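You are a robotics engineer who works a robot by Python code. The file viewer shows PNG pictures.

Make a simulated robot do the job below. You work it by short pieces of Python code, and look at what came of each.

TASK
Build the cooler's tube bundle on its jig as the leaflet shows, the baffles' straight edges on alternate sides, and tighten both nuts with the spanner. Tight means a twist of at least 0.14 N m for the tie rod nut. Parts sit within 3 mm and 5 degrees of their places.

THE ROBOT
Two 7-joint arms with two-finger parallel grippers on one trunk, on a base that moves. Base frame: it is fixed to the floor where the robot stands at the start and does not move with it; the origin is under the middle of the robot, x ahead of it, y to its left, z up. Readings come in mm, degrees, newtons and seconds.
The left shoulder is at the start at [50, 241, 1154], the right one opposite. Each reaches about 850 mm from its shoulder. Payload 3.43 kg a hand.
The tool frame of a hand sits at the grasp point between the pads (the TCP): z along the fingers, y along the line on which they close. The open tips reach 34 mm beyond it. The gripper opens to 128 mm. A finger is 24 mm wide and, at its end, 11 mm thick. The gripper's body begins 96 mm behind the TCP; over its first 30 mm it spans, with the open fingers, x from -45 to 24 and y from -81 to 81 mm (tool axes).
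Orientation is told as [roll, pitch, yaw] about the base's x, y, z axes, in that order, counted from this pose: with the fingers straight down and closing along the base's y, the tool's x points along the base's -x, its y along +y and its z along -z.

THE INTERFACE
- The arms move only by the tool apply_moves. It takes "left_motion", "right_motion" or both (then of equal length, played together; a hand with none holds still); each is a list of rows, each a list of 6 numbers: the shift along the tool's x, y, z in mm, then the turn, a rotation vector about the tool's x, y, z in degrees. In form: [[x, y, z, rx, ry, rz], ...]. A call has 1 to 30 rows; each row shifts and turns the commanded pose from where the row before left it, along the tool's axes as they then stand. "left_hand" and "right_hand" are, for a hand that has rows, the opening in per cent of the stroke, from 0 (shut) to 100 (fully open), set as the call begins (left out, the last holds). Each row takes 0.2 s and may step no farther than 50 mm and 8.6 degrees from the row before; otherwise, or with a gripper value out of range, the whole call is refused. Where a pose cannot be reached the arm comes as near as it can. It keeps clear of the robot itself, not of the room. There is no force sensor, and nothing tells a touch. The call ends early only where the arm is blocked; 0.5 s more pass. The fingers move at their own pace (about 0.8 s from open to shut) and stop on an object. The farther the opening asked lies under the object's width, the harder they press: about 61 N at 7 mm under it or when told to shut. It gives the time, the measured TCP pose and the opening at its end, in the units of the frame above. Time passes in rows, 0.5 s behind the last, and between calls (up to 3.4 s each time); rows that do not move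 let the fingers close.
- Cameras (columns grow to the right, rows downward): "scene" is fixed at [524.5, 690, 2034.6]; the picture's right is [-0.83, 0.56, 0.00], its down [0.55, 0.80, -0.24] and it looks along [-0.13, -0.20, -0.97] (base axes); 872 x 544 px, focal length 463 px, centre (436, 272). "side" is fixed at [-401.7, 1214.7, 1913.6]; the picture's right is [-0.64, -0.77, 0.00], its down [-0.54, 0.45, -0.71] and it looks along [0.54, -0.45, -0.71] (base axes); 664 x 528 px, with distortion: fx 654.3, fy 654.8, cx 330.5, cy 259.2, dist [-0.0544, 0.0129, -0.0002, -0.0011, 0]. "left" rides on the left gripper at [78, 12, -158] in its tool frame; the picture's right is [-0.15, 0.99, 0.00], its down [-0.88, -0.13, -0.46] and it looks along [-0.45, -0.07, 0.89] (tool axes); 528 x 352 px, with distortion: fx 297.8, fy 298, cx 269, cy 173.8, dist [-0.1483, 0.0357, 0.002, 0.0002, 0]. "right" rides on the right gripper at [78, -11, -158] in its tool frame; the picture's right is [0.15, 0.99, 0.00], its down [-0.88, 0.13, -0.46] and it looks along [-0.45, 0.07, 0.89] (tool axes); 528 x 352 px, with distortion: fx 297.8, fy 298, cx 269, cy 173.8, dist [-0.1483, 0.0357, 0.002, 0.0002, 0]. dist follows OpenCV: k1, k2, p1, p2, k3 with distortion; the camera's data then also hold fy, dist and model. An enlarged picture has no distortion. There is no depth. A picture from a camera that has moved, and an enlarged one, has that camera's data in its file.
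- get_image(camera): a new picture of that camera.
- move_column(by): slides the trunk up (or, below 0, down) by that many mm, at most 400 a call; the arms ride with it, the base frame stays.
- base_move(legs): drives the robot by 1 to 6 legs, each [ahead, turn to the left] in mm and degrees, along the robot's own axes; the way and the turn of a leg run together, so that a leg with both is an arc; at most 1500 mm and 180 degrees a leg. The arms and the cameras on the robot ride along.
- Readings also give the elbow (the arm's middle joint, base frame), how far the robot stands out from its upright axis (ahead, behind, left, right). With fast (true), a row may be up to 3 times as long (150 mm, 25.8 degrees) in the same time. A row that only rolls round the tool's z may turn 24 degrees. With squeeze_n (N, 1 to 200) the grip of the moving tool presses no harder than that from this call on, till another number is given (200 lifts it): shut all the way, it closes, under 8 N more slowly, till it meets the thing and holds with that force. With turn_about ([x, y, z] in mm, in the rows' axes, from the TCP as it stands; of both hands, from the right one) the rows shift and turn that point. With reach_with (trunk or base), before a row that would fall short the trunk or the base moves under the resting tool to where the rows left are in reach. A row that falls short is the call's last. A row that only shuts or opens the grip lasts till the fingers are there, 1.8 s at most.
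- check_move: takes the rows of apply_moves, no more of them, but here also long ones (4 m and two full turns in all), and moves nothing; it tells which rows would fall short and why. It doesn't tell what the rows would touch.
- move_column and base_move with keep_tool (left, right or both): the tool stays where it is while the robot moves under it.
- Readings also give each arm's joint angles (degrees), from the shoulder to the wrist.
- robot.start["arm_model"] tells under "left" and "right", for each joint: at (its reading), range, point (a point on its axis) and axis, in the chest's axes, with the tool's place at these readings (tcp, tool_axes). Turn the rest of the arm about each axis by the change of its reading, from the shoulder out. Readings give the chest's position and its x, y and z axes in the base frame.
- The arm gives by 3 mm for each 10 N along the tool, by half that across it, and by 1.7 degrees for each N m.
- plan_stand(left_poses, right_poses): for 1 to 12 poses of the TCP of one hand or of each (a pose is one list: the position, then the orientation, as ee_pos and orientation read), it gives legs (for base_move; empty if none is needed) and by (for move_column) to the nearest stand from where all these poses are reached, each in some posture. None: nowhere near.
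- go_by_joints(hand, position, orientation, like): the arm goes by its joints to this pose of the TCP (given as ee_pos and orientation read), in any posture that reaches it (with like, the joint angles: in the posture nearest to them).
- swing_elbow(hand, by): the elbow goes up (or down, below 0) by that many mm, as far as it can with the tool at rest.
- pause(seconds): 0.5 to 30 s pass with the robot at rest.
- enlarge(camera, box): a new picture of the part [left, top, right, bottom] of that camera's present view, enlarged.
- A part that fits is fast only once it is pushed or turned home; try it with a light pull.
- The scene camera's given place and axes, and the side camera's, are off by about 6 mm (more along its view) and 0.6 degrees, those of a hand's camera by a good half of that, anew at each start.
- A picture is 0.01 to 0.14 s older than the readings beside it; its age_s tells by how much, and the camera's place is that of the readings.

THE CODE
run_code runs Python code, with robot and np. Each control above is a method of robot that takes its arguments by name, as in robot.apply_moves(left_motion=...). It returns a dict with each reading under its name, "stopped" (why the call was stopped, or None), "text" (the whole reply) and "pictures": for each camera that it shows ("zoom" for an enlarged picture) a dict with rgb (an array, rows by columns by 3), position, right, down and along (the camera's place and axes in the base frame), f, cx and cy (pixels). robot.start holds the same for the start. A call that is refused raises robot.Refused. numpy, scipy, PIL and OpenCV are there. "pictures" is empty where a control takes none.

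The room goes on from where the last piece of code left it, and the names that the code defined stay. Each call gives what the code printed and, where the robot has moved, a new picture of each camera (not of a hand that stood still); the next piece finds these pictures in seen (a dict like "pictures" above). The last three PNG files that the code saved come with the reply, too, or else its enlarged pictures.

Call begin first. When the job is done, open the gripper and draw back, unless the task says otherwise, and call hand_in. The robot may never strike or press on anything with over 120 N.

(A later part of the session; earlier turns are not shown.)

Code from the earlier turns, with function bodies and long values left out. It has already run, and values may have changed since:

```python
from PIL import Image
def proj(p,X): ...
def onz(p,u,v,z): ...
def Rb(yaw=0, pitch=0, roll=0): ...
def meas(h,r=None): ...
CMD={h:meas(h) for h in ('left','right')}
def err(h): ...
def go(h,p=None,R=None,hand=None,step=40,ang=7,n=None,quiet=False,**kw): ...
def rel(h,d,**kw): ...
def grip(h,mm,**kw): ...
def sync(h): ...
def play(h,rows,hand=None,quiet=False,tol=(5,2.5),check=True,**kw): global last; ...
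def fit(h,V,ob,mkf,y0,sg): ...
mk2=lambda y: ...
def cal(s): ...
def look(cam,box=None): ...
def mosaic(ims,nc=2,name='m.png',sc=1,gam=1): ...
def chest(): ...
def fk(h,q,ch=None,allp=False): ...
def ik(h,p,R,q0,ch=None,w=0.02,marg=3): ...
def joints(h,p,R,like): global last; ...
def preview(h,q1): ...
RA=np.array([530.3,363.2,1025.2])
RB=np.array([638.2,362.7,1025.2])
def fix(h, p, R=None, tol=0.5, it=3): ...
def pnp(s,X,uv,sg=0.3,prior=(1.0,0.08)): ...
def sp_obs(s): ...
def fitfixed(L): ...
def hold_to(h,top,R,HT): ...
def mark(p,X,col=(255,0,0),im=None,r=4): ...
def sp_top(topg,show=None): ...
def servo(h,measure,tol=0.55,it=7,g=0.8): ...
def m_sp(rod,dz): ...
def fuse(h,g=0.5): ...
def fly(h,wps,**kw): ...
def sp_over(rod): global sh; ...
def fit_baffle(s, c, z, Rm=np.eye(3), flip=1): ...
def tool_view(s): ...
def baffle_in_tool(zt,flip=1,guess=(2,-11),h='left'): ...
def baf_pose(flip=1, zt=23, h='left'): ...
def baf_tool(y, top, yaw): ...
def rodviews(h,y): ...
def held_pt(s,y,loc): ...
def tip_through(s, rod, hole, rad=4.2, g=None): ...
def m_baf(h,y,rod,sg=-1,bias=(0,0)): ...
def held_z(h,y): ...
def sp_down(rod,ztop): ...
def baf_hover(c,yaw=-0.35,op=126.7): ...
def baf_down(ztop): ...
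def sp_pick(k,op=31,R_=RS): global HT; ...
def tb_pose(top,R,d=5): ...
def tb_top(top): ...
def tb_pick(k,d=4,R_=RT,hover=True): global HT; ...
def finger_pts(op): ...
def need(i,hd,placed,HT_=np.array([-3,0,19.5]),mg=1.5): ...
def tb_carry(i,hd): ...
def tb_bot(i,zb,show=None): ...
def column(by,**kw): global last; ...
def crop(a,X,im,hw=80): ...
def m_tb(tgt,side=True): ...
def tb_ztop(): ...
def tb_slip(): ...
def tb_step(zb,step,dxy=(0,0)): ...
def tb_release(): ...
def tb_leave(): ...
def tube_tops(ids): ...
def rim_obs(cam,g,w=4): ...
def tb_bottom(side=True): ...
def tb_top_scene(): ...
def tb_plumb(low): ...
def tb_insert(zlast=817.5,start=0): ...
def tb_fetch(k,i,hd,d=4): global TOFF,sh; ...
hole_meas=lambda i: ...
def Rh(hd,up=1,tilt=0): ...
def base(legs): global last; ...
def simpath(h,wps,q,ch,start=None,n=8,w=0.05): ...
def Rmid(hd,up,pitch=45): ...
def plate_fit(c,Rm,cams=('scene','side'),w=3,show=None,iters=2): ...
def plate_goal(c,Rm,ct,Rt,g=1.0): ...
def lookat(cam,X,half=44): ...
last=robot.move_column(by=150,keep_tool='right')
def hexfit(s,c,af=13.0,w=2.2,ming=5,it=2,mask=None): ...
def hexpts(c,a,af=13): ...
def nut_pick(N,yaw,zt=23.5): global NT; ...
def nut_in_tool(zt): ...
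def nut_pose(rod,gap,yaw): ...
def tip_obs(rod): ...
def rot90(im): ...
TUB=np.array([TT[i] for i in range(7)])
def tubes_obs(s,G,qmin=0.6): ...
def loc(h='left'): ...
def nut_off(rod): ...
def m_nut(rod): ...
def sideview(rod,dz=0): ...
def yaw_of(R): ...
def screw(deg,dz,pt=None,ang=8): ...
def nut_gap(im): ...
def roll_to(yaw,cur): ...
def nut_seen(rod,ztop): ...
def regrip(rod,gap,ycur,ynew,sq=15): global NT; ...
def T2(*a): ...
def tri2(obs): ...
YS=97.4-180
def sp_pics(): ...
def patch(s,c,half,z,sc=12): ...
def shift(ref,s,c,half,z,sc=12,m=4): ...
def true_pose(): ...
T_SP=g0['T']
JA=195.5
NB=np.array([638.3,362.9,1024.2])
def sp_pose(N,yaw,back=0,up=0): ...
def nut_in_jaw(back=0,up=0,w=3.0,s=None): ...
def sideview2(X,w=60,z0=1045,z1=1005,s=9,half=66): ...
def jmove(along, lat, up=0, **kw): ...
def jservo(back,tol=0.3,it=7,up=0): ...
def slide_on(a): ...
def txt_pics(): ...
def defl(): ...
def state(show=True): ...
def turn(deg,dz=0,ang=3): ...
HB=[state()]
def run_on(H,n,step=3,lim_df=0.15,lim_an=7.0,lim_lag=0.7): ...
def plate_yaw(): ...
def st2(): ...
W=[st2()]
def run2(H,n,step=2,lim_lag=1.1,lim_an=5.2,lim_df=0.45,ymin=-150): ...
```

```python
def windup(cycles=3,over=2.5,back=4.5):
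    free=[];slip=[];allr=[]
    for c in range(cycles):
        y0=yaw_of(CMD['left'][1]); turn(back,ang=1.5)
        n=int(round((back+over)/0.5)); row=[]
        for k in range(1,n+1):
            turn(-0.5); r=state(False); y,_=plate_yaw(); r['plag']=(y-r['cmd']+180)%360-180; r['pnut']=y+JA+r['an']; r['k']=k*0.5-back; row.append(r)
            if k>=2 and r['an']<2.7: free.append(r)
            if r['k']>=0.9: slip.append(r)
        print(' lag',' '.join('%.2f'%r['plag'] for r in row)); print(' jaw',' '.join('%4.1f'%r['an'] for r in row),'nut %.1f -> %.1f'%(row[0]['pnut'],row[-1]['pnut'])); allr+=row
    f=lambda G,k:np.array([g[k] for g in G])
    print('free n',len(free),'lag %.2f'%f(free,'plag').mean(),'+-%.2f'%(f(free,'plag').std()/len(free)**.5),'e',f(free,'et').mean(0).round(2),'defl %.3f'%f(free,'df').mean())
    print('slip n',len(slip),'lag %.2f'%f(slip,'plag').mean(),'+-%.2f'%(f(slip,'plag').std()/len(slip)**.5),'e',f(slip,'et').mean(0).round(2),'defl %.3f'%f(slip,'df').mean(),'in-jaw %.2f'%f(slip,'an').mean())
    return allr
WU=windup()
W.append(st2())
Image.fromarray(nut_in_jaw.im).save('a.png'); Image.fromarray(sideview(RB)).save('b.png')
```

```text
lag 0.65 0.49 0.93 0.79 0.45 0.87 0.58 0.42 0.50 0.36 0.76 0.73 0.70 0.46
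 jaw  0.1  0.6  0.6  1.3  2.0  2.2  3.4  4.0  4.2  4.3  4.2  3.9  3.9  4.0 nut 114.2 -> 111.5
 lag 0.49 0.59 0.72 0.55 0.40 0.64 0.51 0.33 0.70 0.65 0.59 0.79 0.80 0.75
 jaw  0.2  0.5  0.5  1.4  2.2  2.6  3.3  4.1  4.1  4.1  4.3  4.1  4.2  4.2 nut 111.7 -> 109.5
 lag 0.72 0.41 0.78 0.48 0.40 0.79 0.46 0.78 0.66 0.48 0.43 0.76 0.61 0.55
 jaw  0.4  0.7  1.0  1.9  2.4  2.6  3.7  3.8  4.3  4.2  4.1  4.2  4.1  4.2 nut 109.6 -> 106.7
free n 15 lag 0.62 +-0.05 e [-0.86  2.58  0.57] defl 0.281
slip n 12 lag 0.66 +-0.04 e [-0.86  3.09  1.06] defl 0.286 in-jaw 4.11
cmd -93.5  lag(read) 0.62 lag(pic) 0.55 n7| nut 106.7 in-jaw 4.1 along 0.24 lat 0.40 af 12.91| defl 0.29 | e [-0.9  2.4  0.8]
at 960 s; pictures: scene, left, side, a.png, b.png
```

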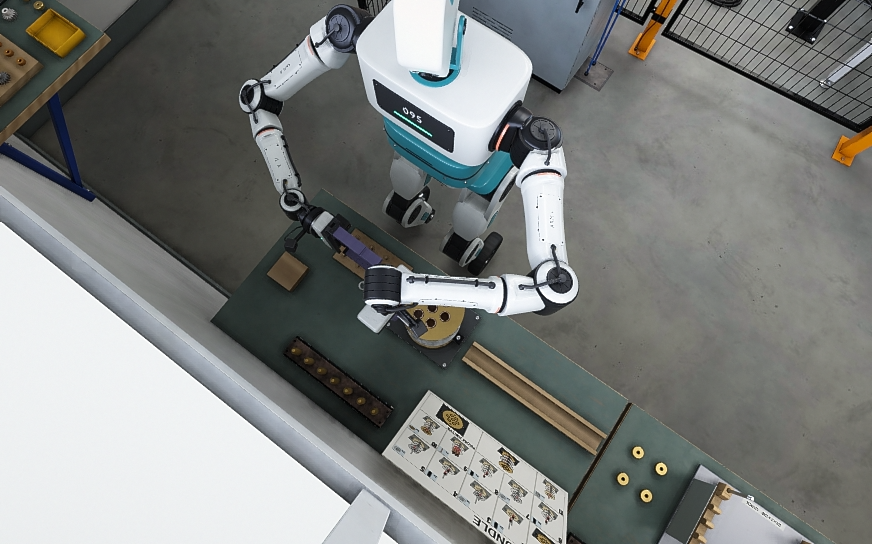

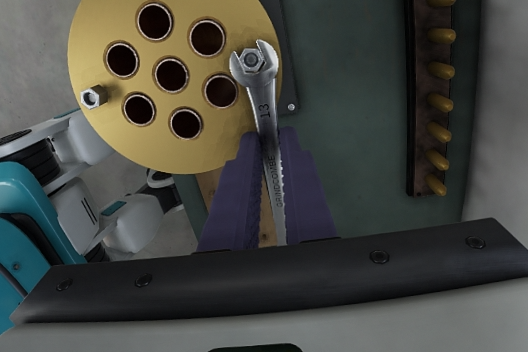

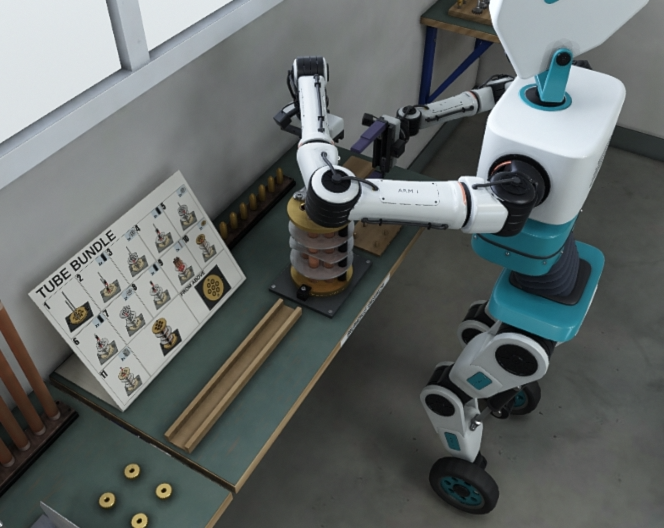

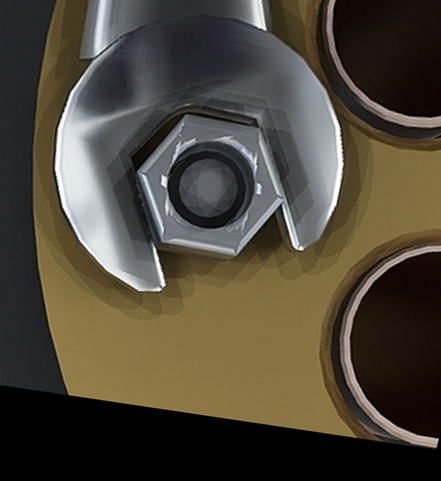

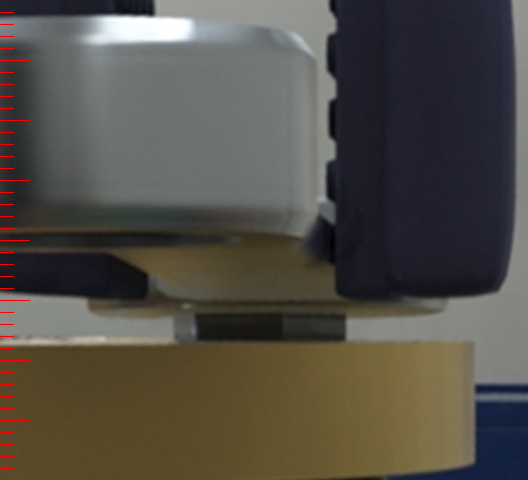

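```python
ia=sideview(RA)
a=lookat('right',np.array([638,363,985.]),60); b=lookat('right',np.array([530,363,985.]),60); c=look('right')
Image.fromarray(np.hstack([np.rot90(a['rgb'],-1),np.rot90(b['rgb'],-1)])).resize((1408,1056),Image.LANCZOS).save('a.png'); Image.fromarray(ia).save('b.png'); Image.fromarray(np.rot90(c['rgb'],-1).copy()).resize((704,1056),Image.LANCZOS).save('c.png')
```

```text
at 960 s; pictures: a.png, b.png, c.png
```

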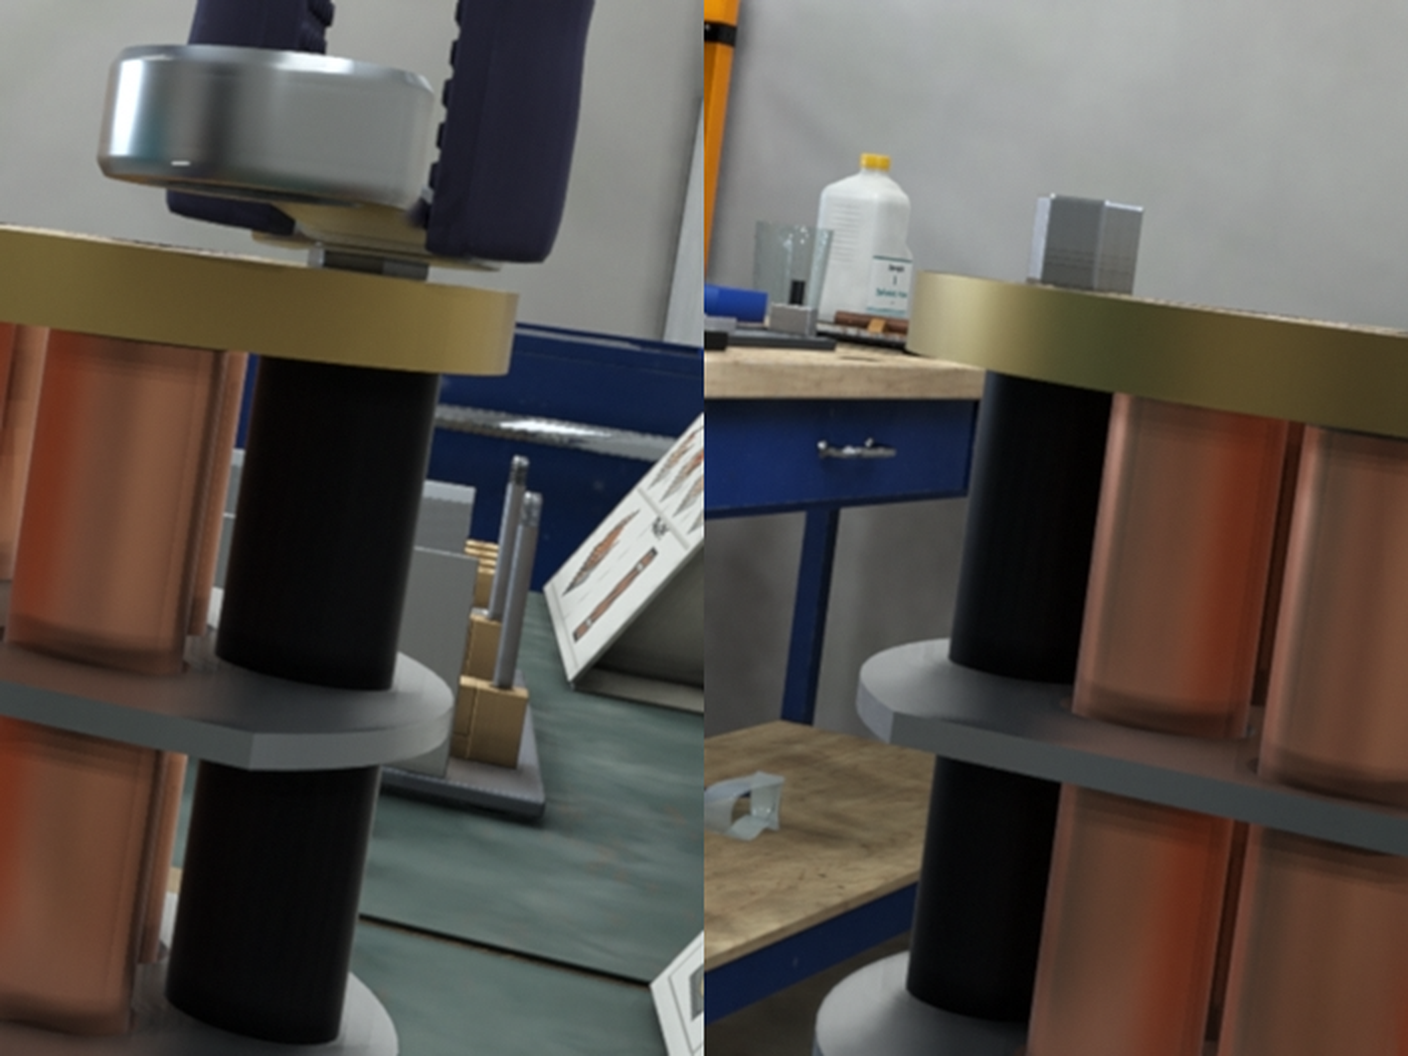

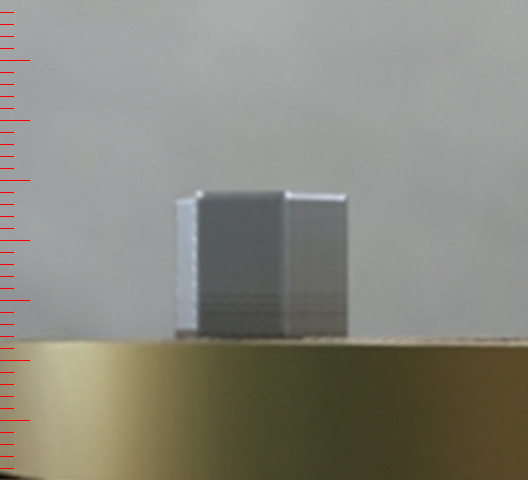

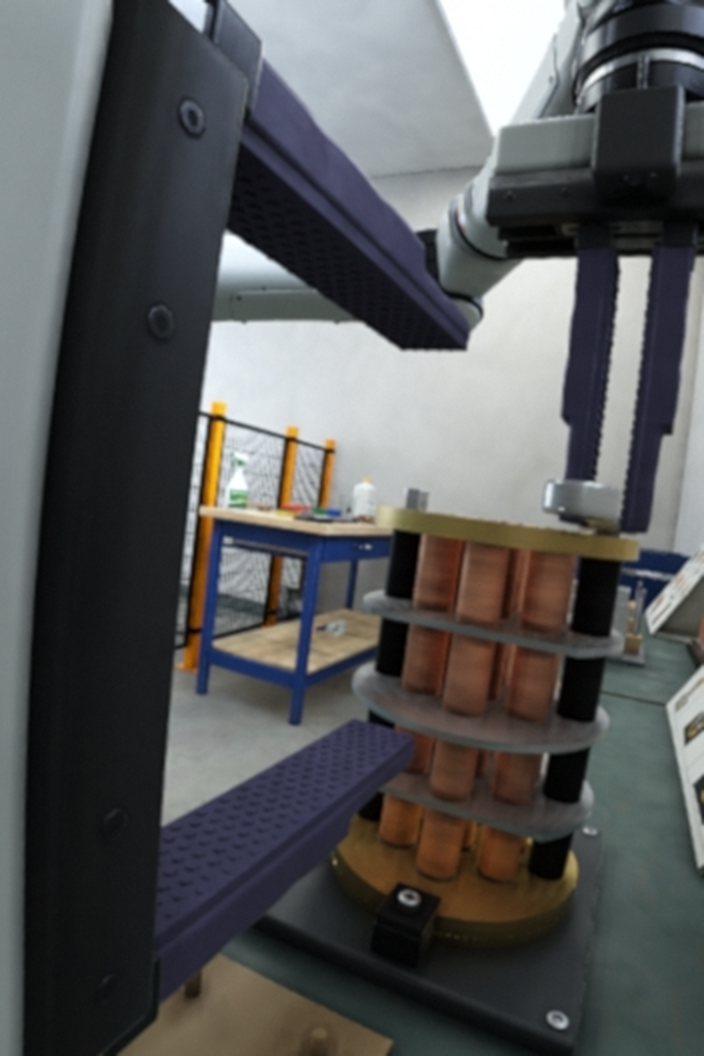

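```python
turn(2.0); jmove(0,0,1.0); turn(-2.0); W.append(st2())
run2(W,28,step=2,lim_lag=1.15,lim_an=5.6,lim_df=0.5,ymin=-155)
Image.fromarray(nut_in_jaw.im).save('a.png'); Image.fromarray(sideview(RB)).save('b.png')
```

```text
cmd -93.5  lag(read) 0.69 lag(pic) 0.70 n7| nut 106.7 in-jaw 4.0 along -0.36 lat 0.35 af 12.90| defl 0.28 | e [0.2 2.3 0.9]
cmd -95.5  lag(read) 0.60 lag(pic) 0.56 n7| nut 104.6 in-jaw 4.1 along -0.37 lat 0.34 af 12.90| defl 0.29 | e [-0.3  2.4  2.1]
cmd -97.5  lag(read) 0.84 lag(pic) 0.91 n7| nut 102.8 in-jaw 3.9 along -0.38 lat 0.35 af 12.90| defl 0.29 | e [1.4 3.3 0.2]
cmd -99.5  lag(read) 0.81 lag(pic) 0.94 n7| nut 100.9 in-jaw 4.0 along -0.34 lat 0.44 af 12.89| defl 0.38 | e [0.8 3.5 1.3]
cmd -101.5  lag(read) 0.77 lag(pic) 0.70 n7| nut 98.6 in-jaw 3.9 along -0.34 lat 0.43 af 12.89| defl 0.39 | e [0.2 2.9 1. ]
cmd -103.5  lag(read) 0.81 lag(pic) 0.81 n7| nut 96.8 in-jaw 4.0 along -0.34 lat 0.44 af 12.89| defl 0.39 | e [0.7 3.7 1.2]
cmd -105.5  lag(read) 0.76 lag(pic) 0.73 n7| nut 94.7 in-jaw 4.0 along -0.35 lat 0.43 af 12.88| defl 0.40 | e [1.2 3.5 2.7]
cmd -107.5  lag(read) 0.59 lag(pic) 0.56 n7| nut 92.5 in-jaw 3.9 along -0.35 lat 0.40 af 12.88| defl 0.39 | e [1.3 3.5 1.5]
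cmd -109.5  lag(read) 0.69 lag(pic) 0.65 n7| nut 90.6 in-jaw 4.0 along -0.36 lat 0.34 af 12.87| defl 0.35 | e [0.8 2.3 1.1]
cmd -111.5  lag(read) 0.58 lag(pic) 0.56 n7| nut 88.4 in-jaw 3.8 along -0.36 lat 0.34 af 12.87| defl 0.36 | e [0.3 2.9 0.4]
cmd -113.5  lag(read) 0.29 lag(pic) 0.19 n7| nut 86.1 in-jaw 3.9 along -0.36 lat 0.36 af 12.87| defl 0.36 | e [0.9 1.8 1.8]
cmd -115.5  lag(read) 0.48 lag(pic) 0.46 n7| nut 84.4 in-jaw 3.9 along -0.37 lat 0.33 af 12.86| defl 0.35 | e [0.3 2.4 0.8]
cmd -117.5  lag(read) 0.79 lag(pic) 0.84 n7| nut 82.7 in-jaw 3.8 along -0.36 lat 0.33 af 12.87| defl 0.34 | e [1.2 2.8 0.7]
cmd -119.5  lag(read) 0.66 lag(pic) 0.51 n7| nut 80.3 in-jaw 3.8 along -0.37 lat 0.34 af 12.86| defl 0.35 | e [0.3 2.5 1.1]
cmd -121.5  lag(read) 0.71 lag(pic) 0.66 n7| nut 78.4 in-jaw 3.7 along -0.37 lat 0.33 af 12.86| defl 0.34 | e [ 0.1  3.  -0.2]
cmd -123.5  lag(read) 0.66 lag(pic) 0.67 n7| nut 76.3 in-jaw 3.6 along -0.37 lat 0.41 af 12.86| defl 0.39 | e [0.9 2.6 0.2]
cmd -125.5  lag(read) 0.68 lag(pic) 0.61 n6| nut 74.5 in-jaw 3.9 along -0.37 lat 0.41 af 12.86| defl 0.39 | e [2.2 3.6 2.4]
cmd -127.5  lag(read) 0.80 lag(pic) 0.66 n6| nut 72.5 in-jaw 3.8 along -0.37 lat 0.42 af 12.87| defl 0.40 | e [ 1.4  3.7 -0.5]
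cmd -129.5  lag(read) 0.65 lag(pic) 0.55 n5| nut 70.3 in-jaw 3.8 along -0.38 lat 0.42 af 12.86| defl 0.40 | e [-0.5  2.4  0.5]
cmd -131.5  lag(read) 0.41 lag(pic) 0.33 n5| nut 68.2 in-jaw 3.8 along -0.39 lat 0.40 af 12.85| defl 0.40 | e [-0.   1.3  0.6]
cmd -133.5  lag(read) 0.65 lag(pic) 0.57 n5| nut 66.4 in-jaw 3.8 along -0.37 lat 0.39 af 12.84| defl 0.40 | e [1.8 2.5 0.5]
cmd -135.5  lag(read) 0.68 lag(pic) 0.63 n5| nut 64.6 in-jaw 3.9 along -0.36 lat 0.39 af 12.83| defl 0.40 | e [1.5 3.  1.4]
cmd -137.5  lag(read) 0.72 lag(pic) 0.55 n5| nut 62.5 in-jaw 3.9 along -0.38 lat 0.40 af 12.84| defl 0.40 | e [ 0.1  3.  -0. ]
cmd -139.5  lag(read) 0.41 lag(pic) 0.40 n5| nut 60.5 in-jaw 4.1 along -0.37 lat 0.37 af 12.84| defl 0.39 | e [ 0.5  3.1 -0.1]
cmd -141.5  lag(read) 0.66 lag(pic) 0.60 n5| nut 58.8 in-jaw 4.2 along -0.36 lat 0.43 af 12.84| defl 0.42 | e [0.  1.  0.2]
cmd -143.5  lag(read) 0.67 lag(pic) 0.61 n4| nut 56.9 in-jaw 4.3 along -0.37 lat 0.41 af 12.84| defl 0.42 | e [1.2 3.9 0.6]
cmd -145.5  lag(read) 0.31 lag(pic) 0.26 n4| nut 54.2 in-jaw 4.0 along -0.39 lat 0.33 af 12.84| defl 0.36 | e [ 0.6  2.1 -1.1]
cmd -147.5  lag(read) 0.76 lag(pic) 0.69 n4| nut 52.6 in-jaw 3.9 along -0.38 lat 0.33 af 12.84| defl 0.36 | e [ 0.6  1.9 -0.1]
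cmd -149.5  lag(read) 0.79 lag(pic) 0.72 n4| nut 50.7 in-jaw 4.0 along -0.37 lat 0.34 af 12.84| defl 0.37 | e [ 1.4  1.8 -0.5]
at 977 s; pictures: scene, left, side, a.png, b.png
```

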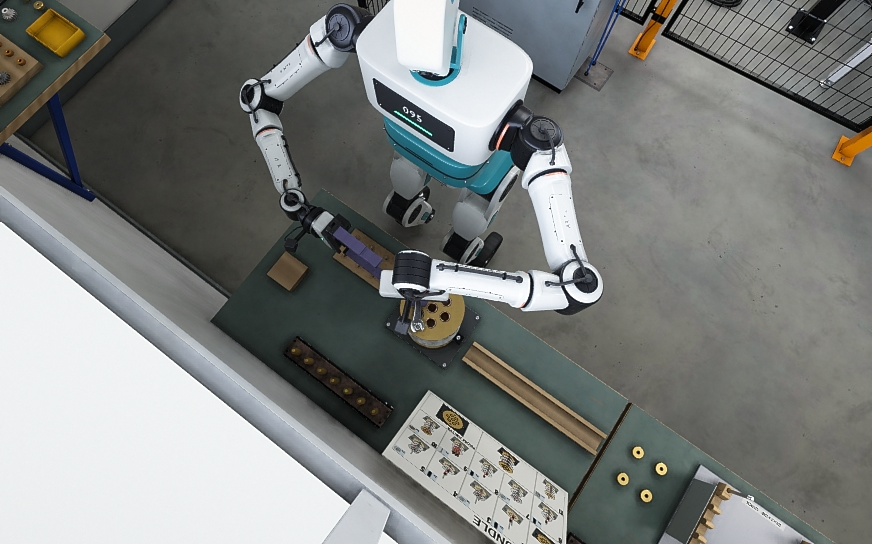

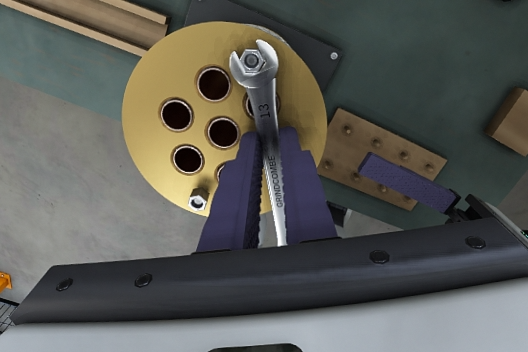

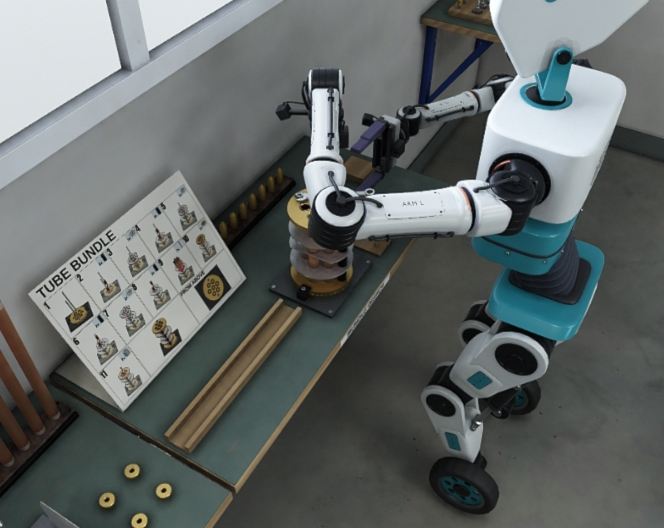

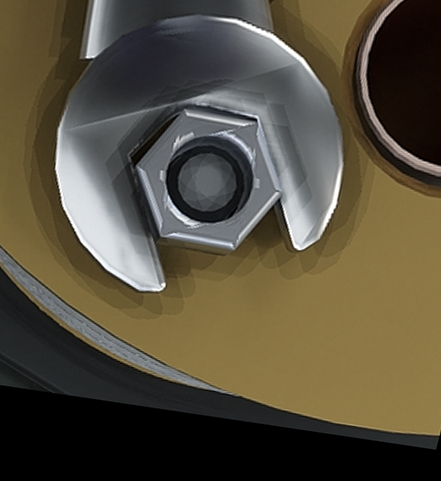

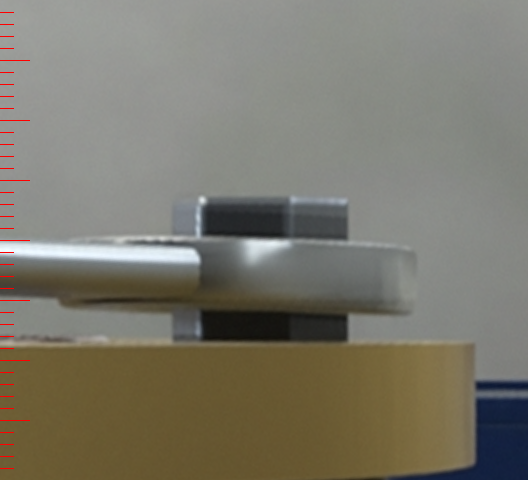

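```python
turn(3.0); W.append(st2())
for st in (4,5,5,4):
    jmove(-st,0)
    a0=nut_in_jaw.a=getattr(nut_in_jaw,'a',-0.4)+st
    print(np.round(nut_in_jaw(a0,0,w=3.5),2),err('left')[0].round(1),err('left')[1].round(2))
nut_in_jaw.a=-0.4
rel('left',[0,0,25],step=8,tol=(7,3))
ia,ib=sideview(RA),sideview(RB)
Image.fromarray(np.hstack([ia,ib])).save('a.png'); Image.fromarray(nut_in_jaw.im).save('b.png')
Image.fromarray(sideview2(np.array([584,363,1020.]),w=80,s=9,half=88)).save('c.png')
```

```text
cmd -146.5  lag(read) 0.31 lag(pic) 0.15 n4| nut 50.8 in-jaw 1.6 along -0.43 lat 0.48 af 12.87| defl 0.33 | e [ 2.6  3.1 -0.5]
[ 2.04  0.66  1.34 12.95  0.83] [ 4.1  0.2 -1.9] [0.25 0.17 0.4 ]
[ 7.5   0.62  1.51 12.88  0.88] [ 3.2 -1.4 -1.8] [0.17 0.11 0.3 ]
[13.8   1.83  1.8  12.9   1.  ] [ 2.4 -1.7 -0.3] [-0.06  0.08 -0.  ]
[17.04  2.21  1.71 12.89  0.96] [ 3.4 -1.9 -1. ] [-0.06  0.08 -0.  ]
left cmd [ 577.9  315.7 1079.7] err [ 3.3 -1.1 -2.9] [-0.1  0.1 -0. ] open 13.6 q [102, 46, -80, 106, 104, -105, -83] chest z 1176.1
at 981 s; pictures: scene, left, side, a.png, b.png, c.png
```

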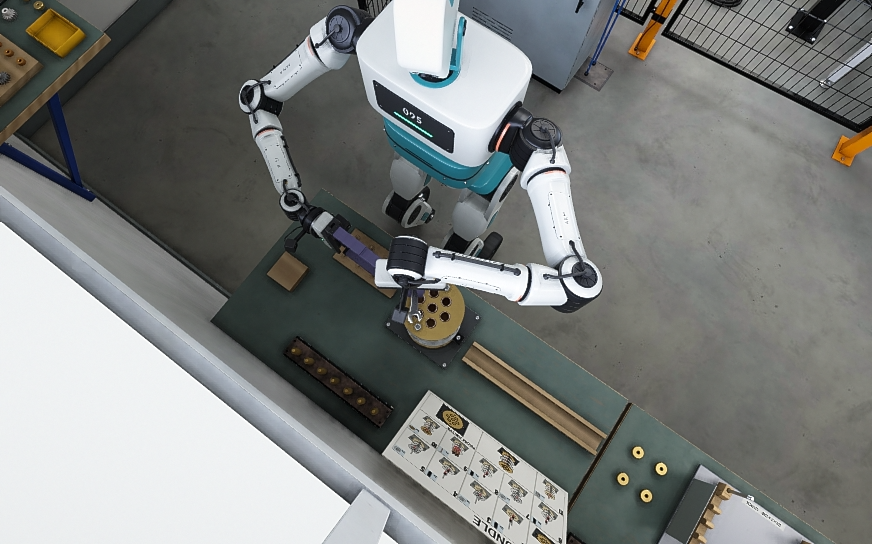

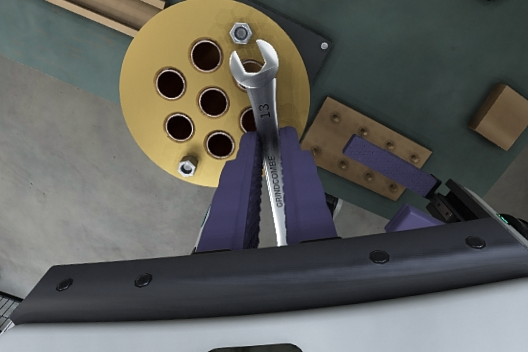

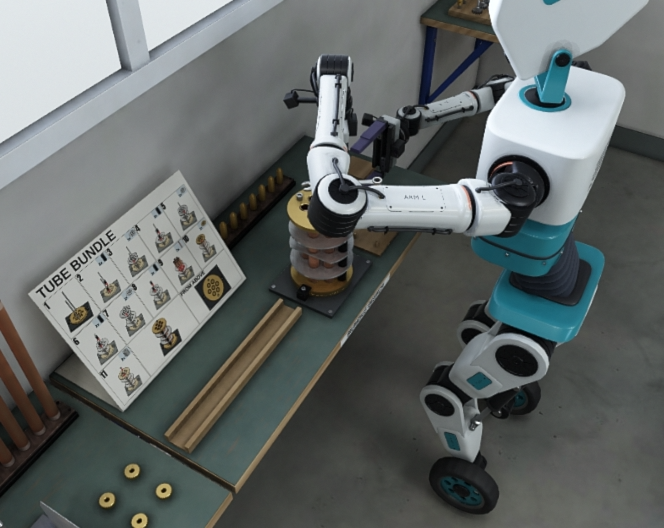

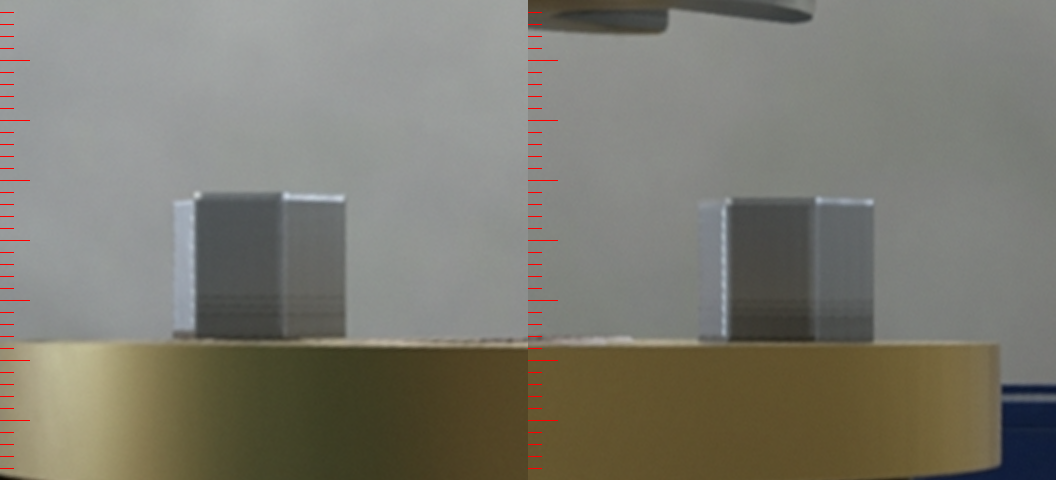

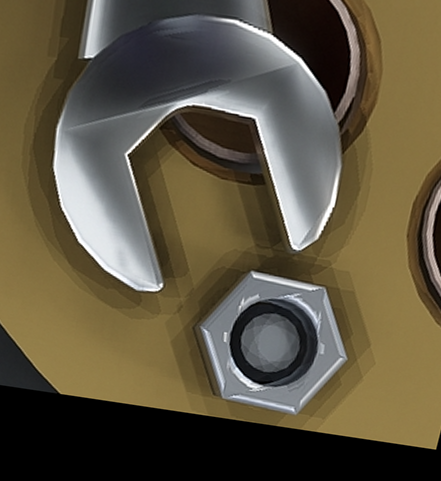

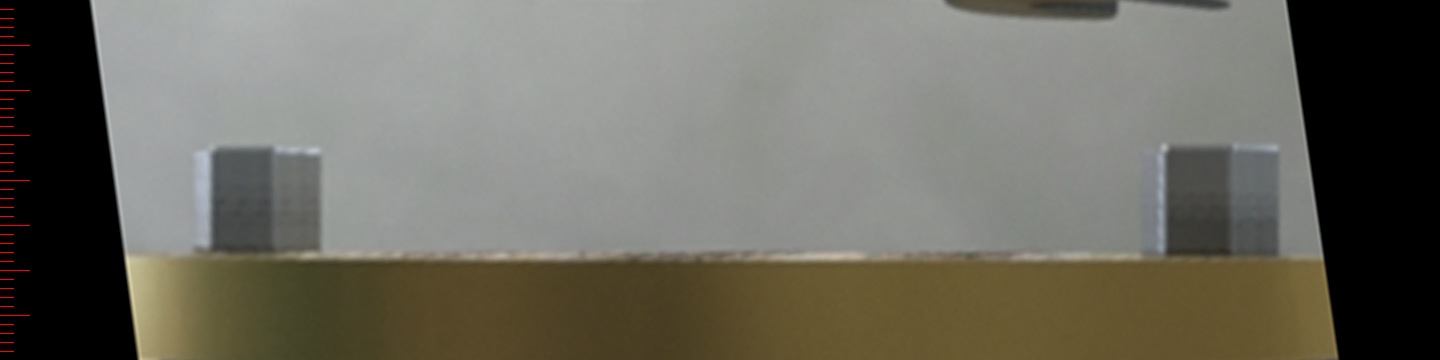

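```python
sync('left')
fly('left',[([560,400,1095],Rb(-120)),([520,530,1095],Rb(-82.6))],step=25)
fly('left',[([500,580,1000],Rb(YS)),([T_SP[0][0],T_SP[0][1],870],Rb(YS))],step=30)
print(T_SP[0],meas('left')[0])
d=T_SP[0]-look('left')['T'][0]
rel('left',[d[0],d[1],d[2]+5],step=8)
d=T_SP[0]-look('left')['T'][0]; print(d)
rel('left',[0.5*d[0],0.5*d[1],d[2]-0.3],n=3)
print(look('left')['T'][0])
```

```text
left cmd [ 520.  530. 1095.] err [-1.3 -1.   2.3] [0.1 0.2 0.2] open 13.6 q [106, 80, -78, 109, 103, -115, -50] chest z 1179.5 
left cmd [495.1 592.6 870. ] err [ 3.7 -1.8 -0.2] [0.2 0.  0.2] open 13.6 q [80, 93, -94, 111, 85, -77, -63] chest z 1179.5 
[495.05 592.59 833.89] [498.71 590.8  869.8 ]
left cmd [493.6 592.7 839. ] err [-1.3 -0.7  1.9] [0.1 0.1 0.1] open 13.6 q [77, 92, -96, 110, 83, -72, -63] chest z 1179.5 
[ 2.76 -0.12 -5.87]
left cmd [495.  592.6 832.8] err [-1.5 -0.   2.4] [0.2 0.2 0. ] open 13.6 q [76, 91, -97, 110, 83, -71, -63] chest z 1179.5 
[493.55 592.54 834.39]
at 989 s; pictures: scene, left, side
```

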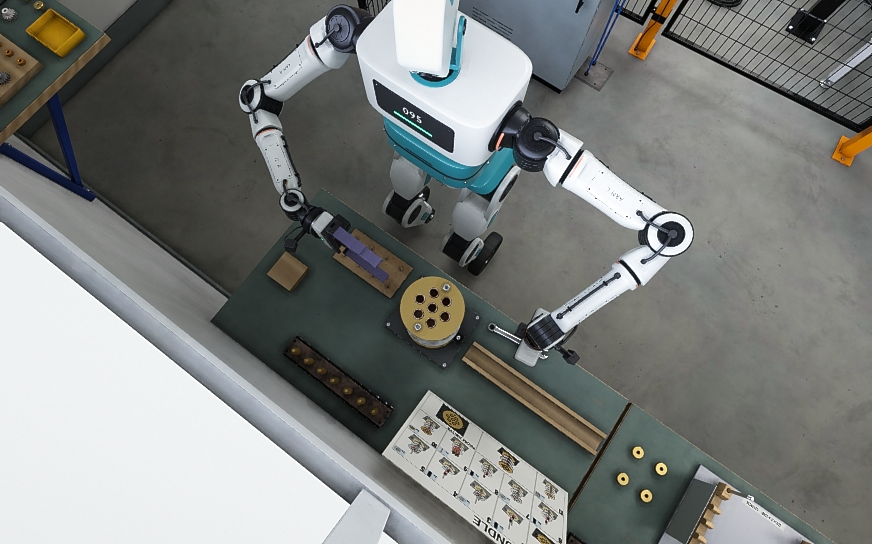

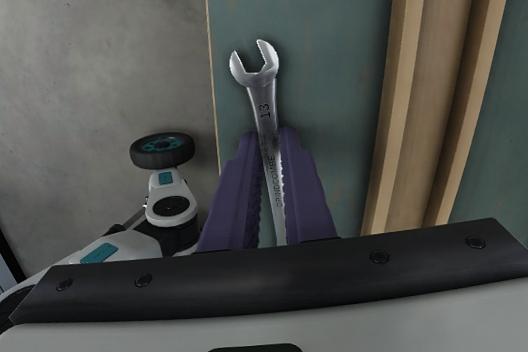

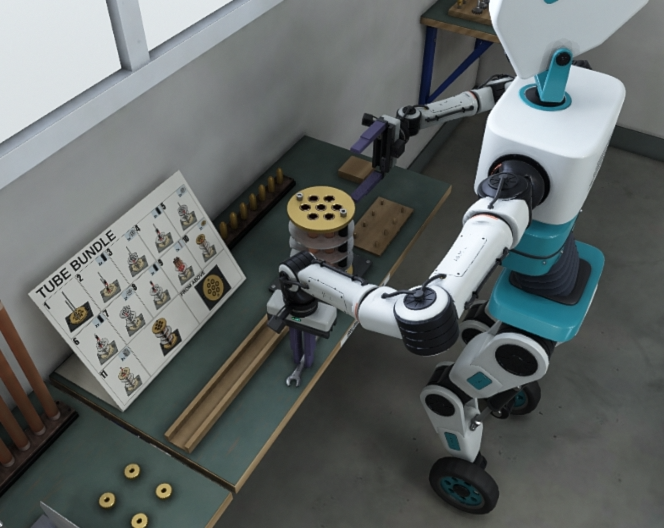

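```python
grip('left',30); play('left',[[0]*6],quiet=True)
rel('left',[0,0,40],step=10); fuse('left')
fly('left',[([510,545,1000],Rb(-40)),([520,520,1020],Rb(-9.2)),([560,490,1095],None),([NB[0],NB[1],1095],None)],step=25,hand=24/128*100)
go('left',[NB[0],NB[1],1072],step=10)
def on_nut(N,ztop,zt):
    for k in range(5):
        s,c,an,af,q,pts=nut_seen(N,ztop); t,R=s['T']; d=c-t; print('  ',d.round(2),round(an,1),round(af,2),round(q,2))
        if np.linalg.norm(d[:2])<0.5 and abs(d[2]+zt)<0.9: break
        rel('left',0.8*np.array([d[0],d[1],d[2]+zt]),n=1 if abs(d[2]+zt)<5 else 4,quiet=True)
    return an,yaw_of(R)
print(on_nut(NB,1029.8,42)); rel('left',[0,0,-16],step=6,quiet=True); an,y=on_nut(NB,1029.8,26); print(an,y)
Image.fromarray(sideview(RB)).save('a.png')
```

```text
left cmd [495.  592.6 832.8] err [-1.8  0.3  2. ] [-0.3 -0.1  0. ] open 30.3 q [76, 92, -97, 110, 83, -70, -63] chest z 1179.5 
left cmd [495.  592.6 872.8] err [-1.2  0.1  0.8] [-0.3 -0.2  0. ] open 30.3 q [78, 94, -92, 112, 86, -77, -64] chest z 1179.5 
left cmd [ 638.3  362.9 1095. ] err [-2.9  1.9 -0.1] [ 0.1 -0.1  0.1] open 24.2 q [105, 46, -84, 92, 102, -106, 39] chest z 1179.7 
left cmd [ 638.3  362.9 1072. ] err [0.7 0.8 0.5] [-0.1 -0.1  0. ] open 24.2 q [104, 47, -86, 93, 100, -103, 40] chest z 1179.2 
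   [ -0.58   0.03 -42.29] -9.2 12.41 0.78
   [ -0.63   0.12 -42.3 ] -9.1 12.43 0.76
   [ -0.27   0.07 -42.48] -9.4 12.5 0.7
(np.float64(-9.396113785787549), np.float64(-9.156955841318739))
   [  0.56   0.24 -26.2 ] -9.5 12.42 0.76
   [  0.62   0.22 -26.25] -9.5 12.42 0.76
   [ -0.04  -0.37 -25.81] -9.7 12.46 0.73
-9.650155618045634 -9.149625629000768
at 1001 s; pictures: scene, left, side, a.png
```

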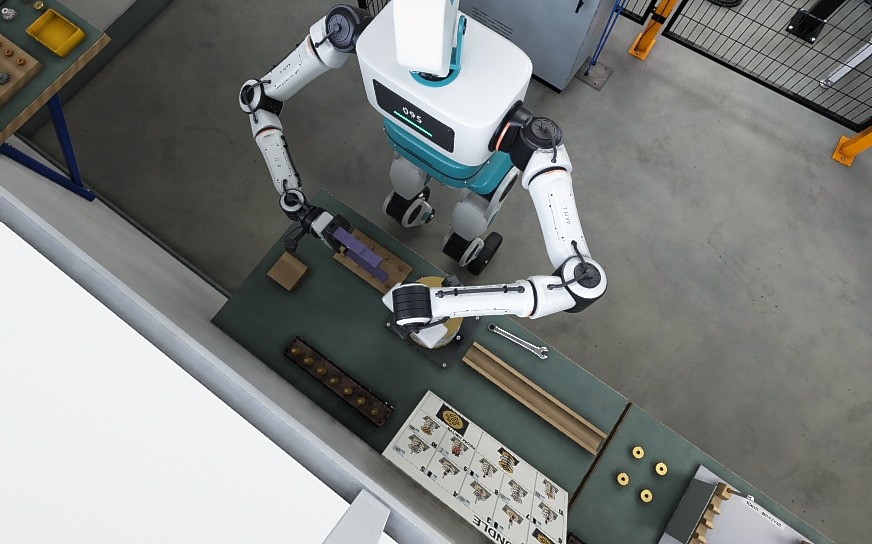

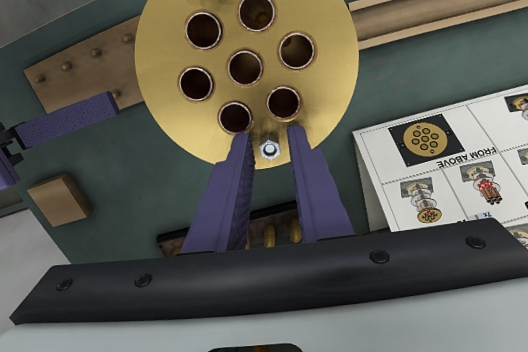

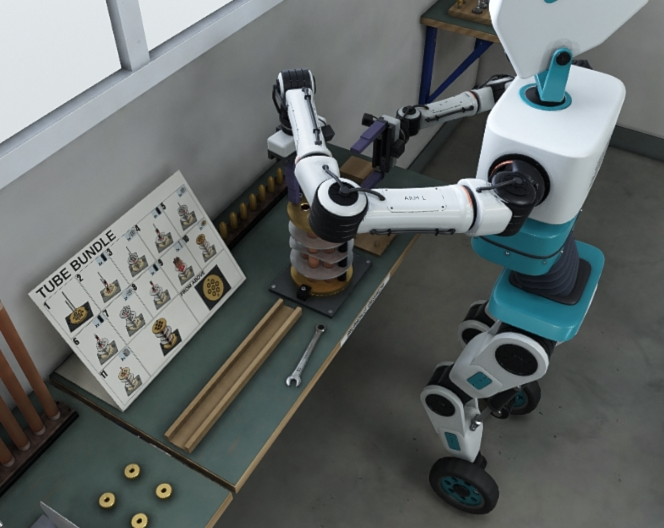

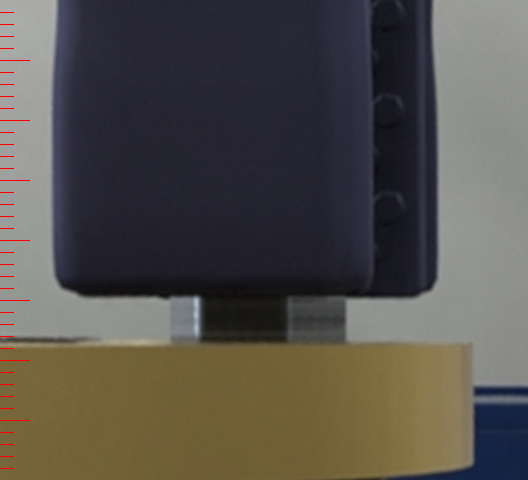

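```python
NT=np.array([0,0,26.])
def fstate(show=True):
    c,an,af,q,im=nut_in_tool(25.9); y,n=plate_yaw(); yc=yaw_of(CMD['left'][1]); lag=(y-yc+180)%360-180; e,ea=err('left'); fstate.im=im
    r=dict(cmd=yc,lag=lag,rel=an,nut=y+an,op=last['left_opening'],c=c,q=q)
    if show: print('cmd %.1f lag(pic) %.2f lag(read) %.2f | nut %.1f rel %.1f q %.2f c %s | open %.1f e %s'%(yc,lag,ea[2],y+an,an,q,c[:2].round(2),r['op'],(CMD['left'][1].T@e).round(1)))
    return r
def roll(deg): play('left',[[0,0,0,0,0,float(-deg)]],quiet=True,check=False,tol=(7,4))
def ftest(F,n=6,step=-1.5):
    grip('left',0,squeeze_n=F,quiet=True); play('left',[[0]*6],quiet=True); print('squeeze',F)
    H=[fstate()]
    for k in range(n):
        roll(step); H.append(fstate())
    return H
fstate()
H5=ftest(5)
im=fstate.im; (Image.fromarray(im) if isinstance(im,np.ndarray) else im).save('a.png')
```

```text
cmd -9.1 lag(pic) -0.04 lag(read) 0.05 | nut -9.1 rel 0.0 q 0.79 c [-0.04 -0.43] | open 24.2 e [ 0.6  0.  -0.7]
squeeze 5
cmd -9.1 lag(pic) -0.04 lag(read) 0.05 | nut -9.1 rel 0.0 q 0.60 c [-0.48  0.14] | open 12.6 e [-0.3 -0.5  0.3]
cmd -10.6 lag(pic) 0.22 lag(read) 0.25 | nut -9.0 rel 1.4 q 0.60 c [-0.53  0.13] | open 12.9 e [-0.3 -0.5  0.3]
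cmd -12.1 lag(pic) 0.29 lag(read) 0.35 | nut -9.7 rel 2.1 q 0.64 c [-0.58  0.13] | open 13.0 e [-0.4 -0.5  0.3]
cmd -13.6 lag(pic) 0.22 lag(read) 0.15 | nut -9.3 rel 4.1 q 0.64 c [-0.62  0.13] | open 13.3 e [-0.4 -0.5  0.3]
cmd -15.1 lag(pic) 0.02 lag(read) 0.05 | nut -10.2 rel 4.9 q 0.62 c [-0.64  0.14] | open 13.2 e [-0.4 -0.5  0.3]
cmd -16.6 lag(pic) 0.07 lag(read) 0.15 | nut -9.6 rel 6.9 q 0.58 c [-0.63  0.13] | open 13.4 e [-0.5 -0.4  0.3]
cmd -18.1 lag(pic) 0.07 lag(read) -0.05 | nut -9.8 rel 8.3 q 0.68 c [-0.8   0.11] | open 13.5 e [-0.6 -0.3 -0.1]
at 1007 s; pictures: scene, left, side, a.png
```

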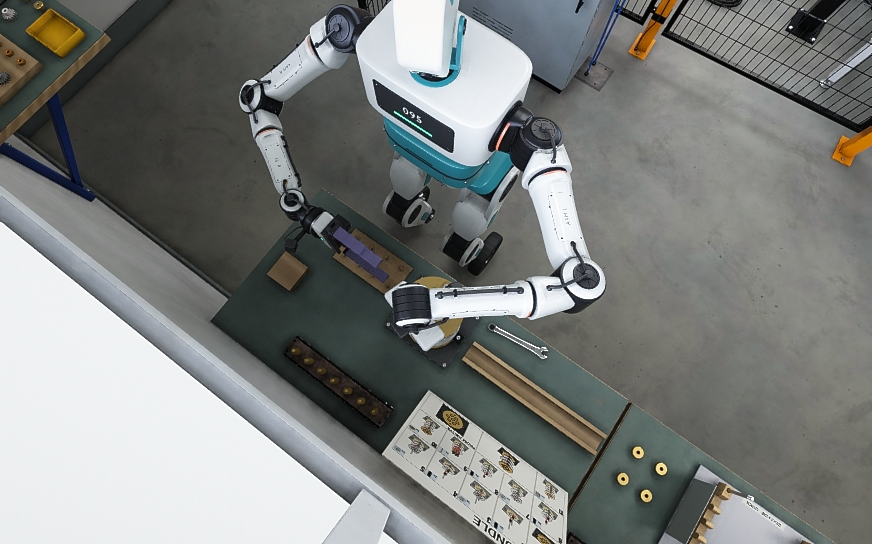

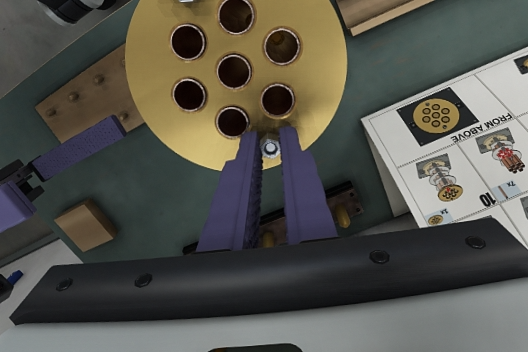

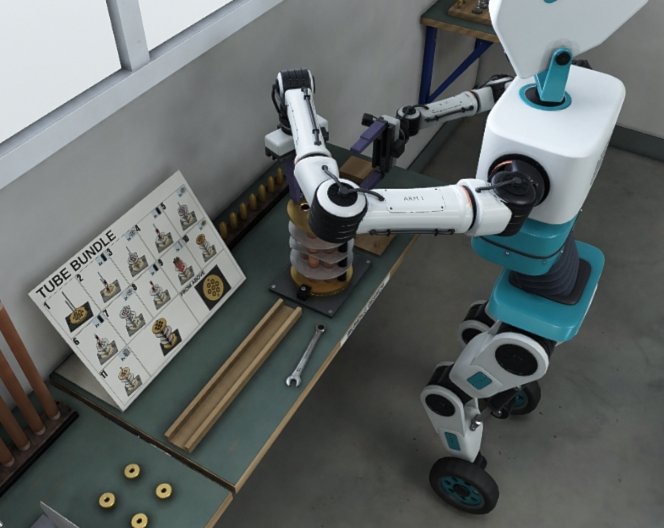

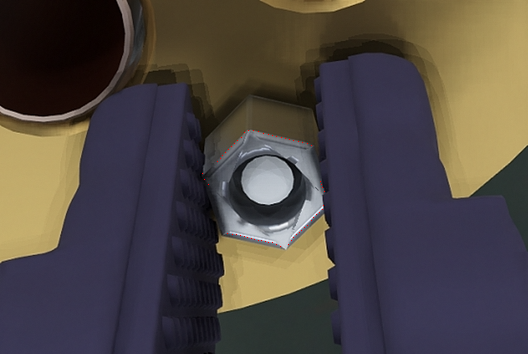

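```python
def realign():
    grip('left',22,quiet=True); play('left',[[0]*6],quiet=True)
    r=fstate(); roll(r['rel']); return fstate()
realign()
H10=ftest(10)
r=realign()
if r['nut']>-11.0:
    H20=ftest(20); r=realign()
```

```text
cmd -18.1 lag(pic) -0.11 lag(read) -0.05 | nut -9.9 rel 8.4 q 0.71 c [-1.43  0.03] | open 22.6 e [-1.4  0.4 -0.5]
cmd -9.8 lag(pic) -0.21 lag(read) -0.05 | nut -9.9 rel 0.1 q 0.77 c [-1.42  0.11] | open 22.6 e [-1.5  0.3 -0.4]
squeeze 10
cmd -9.8 lag(pic) -0.04 lag(read) 0.05 | nut -11.6 rel -1.8 q 0.42 c [1.19 0.08] | open 12.6 e [-1.4  0.2 -0.4]
cmd -11.3 lag(pic) 0.24 lag(read) 0.25 | nut 0.3 rel 11.3 q 0.26 c [-1.05  0.25] | open 12.7 e [-1.5  0.3 -0.4]
cmd -12.8 lag(pic) 0.33 lag(read) 0.25 | nut -8.3 rel 4.1 q 0.38 c [-1.55  0.27] | open 12.7 e [-1.5  0.3 -0.3]
cmd -14.3 lag(pic) 0.37 lag(read) 0.45 | nut -32.2 rel -18.3 q 0.27 c [-0.66  0.39] | open 12.6 e [-1.5  0.3 -0.3]
cmd -15.8 lag(pic) 0.25 lag(read) 0.35 | nut -11.8 rel 3.7 q 0.49 c [-1.82  0.15] | open 12.7 e [-1.5  0.4 -0.3]
cmd -17.3 lag(pic) -0.03 lag(read) -0.05 | nut -11.7 rel 5.6 q 0.50 c [-1.83  0.15] | open 13.0 e [-1.5  0.4 -0.3]
cmd -18.8 lag(pic) -0.04 lag(read) 0.05 | nut -23.0 rel -4.2 q 0.38 c [-0.35  0.35] | open 13.1 e [-1.5  0.5 -0.4]
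cmd -18.8 lag(pic) -0.05 lag(read) -0.05 | nut -11.4 rel 7.4 q 0.76 c [-2.13 -0.02] | open 22.3 e [-1.9  0.4 -0.7]
cmd -11.4 lag(pic) -0.24 lag(read) -0.23 | nut -11.6 rel 0.0 q 0.82 c [-1.56  0.72] | open 22.3 e [-1.5 -0.2 -0.7]
at 1018 s; pictures: scene, left, side, 3233_zoom.png, 3235_zoom.png, 3237_zoom.png
```

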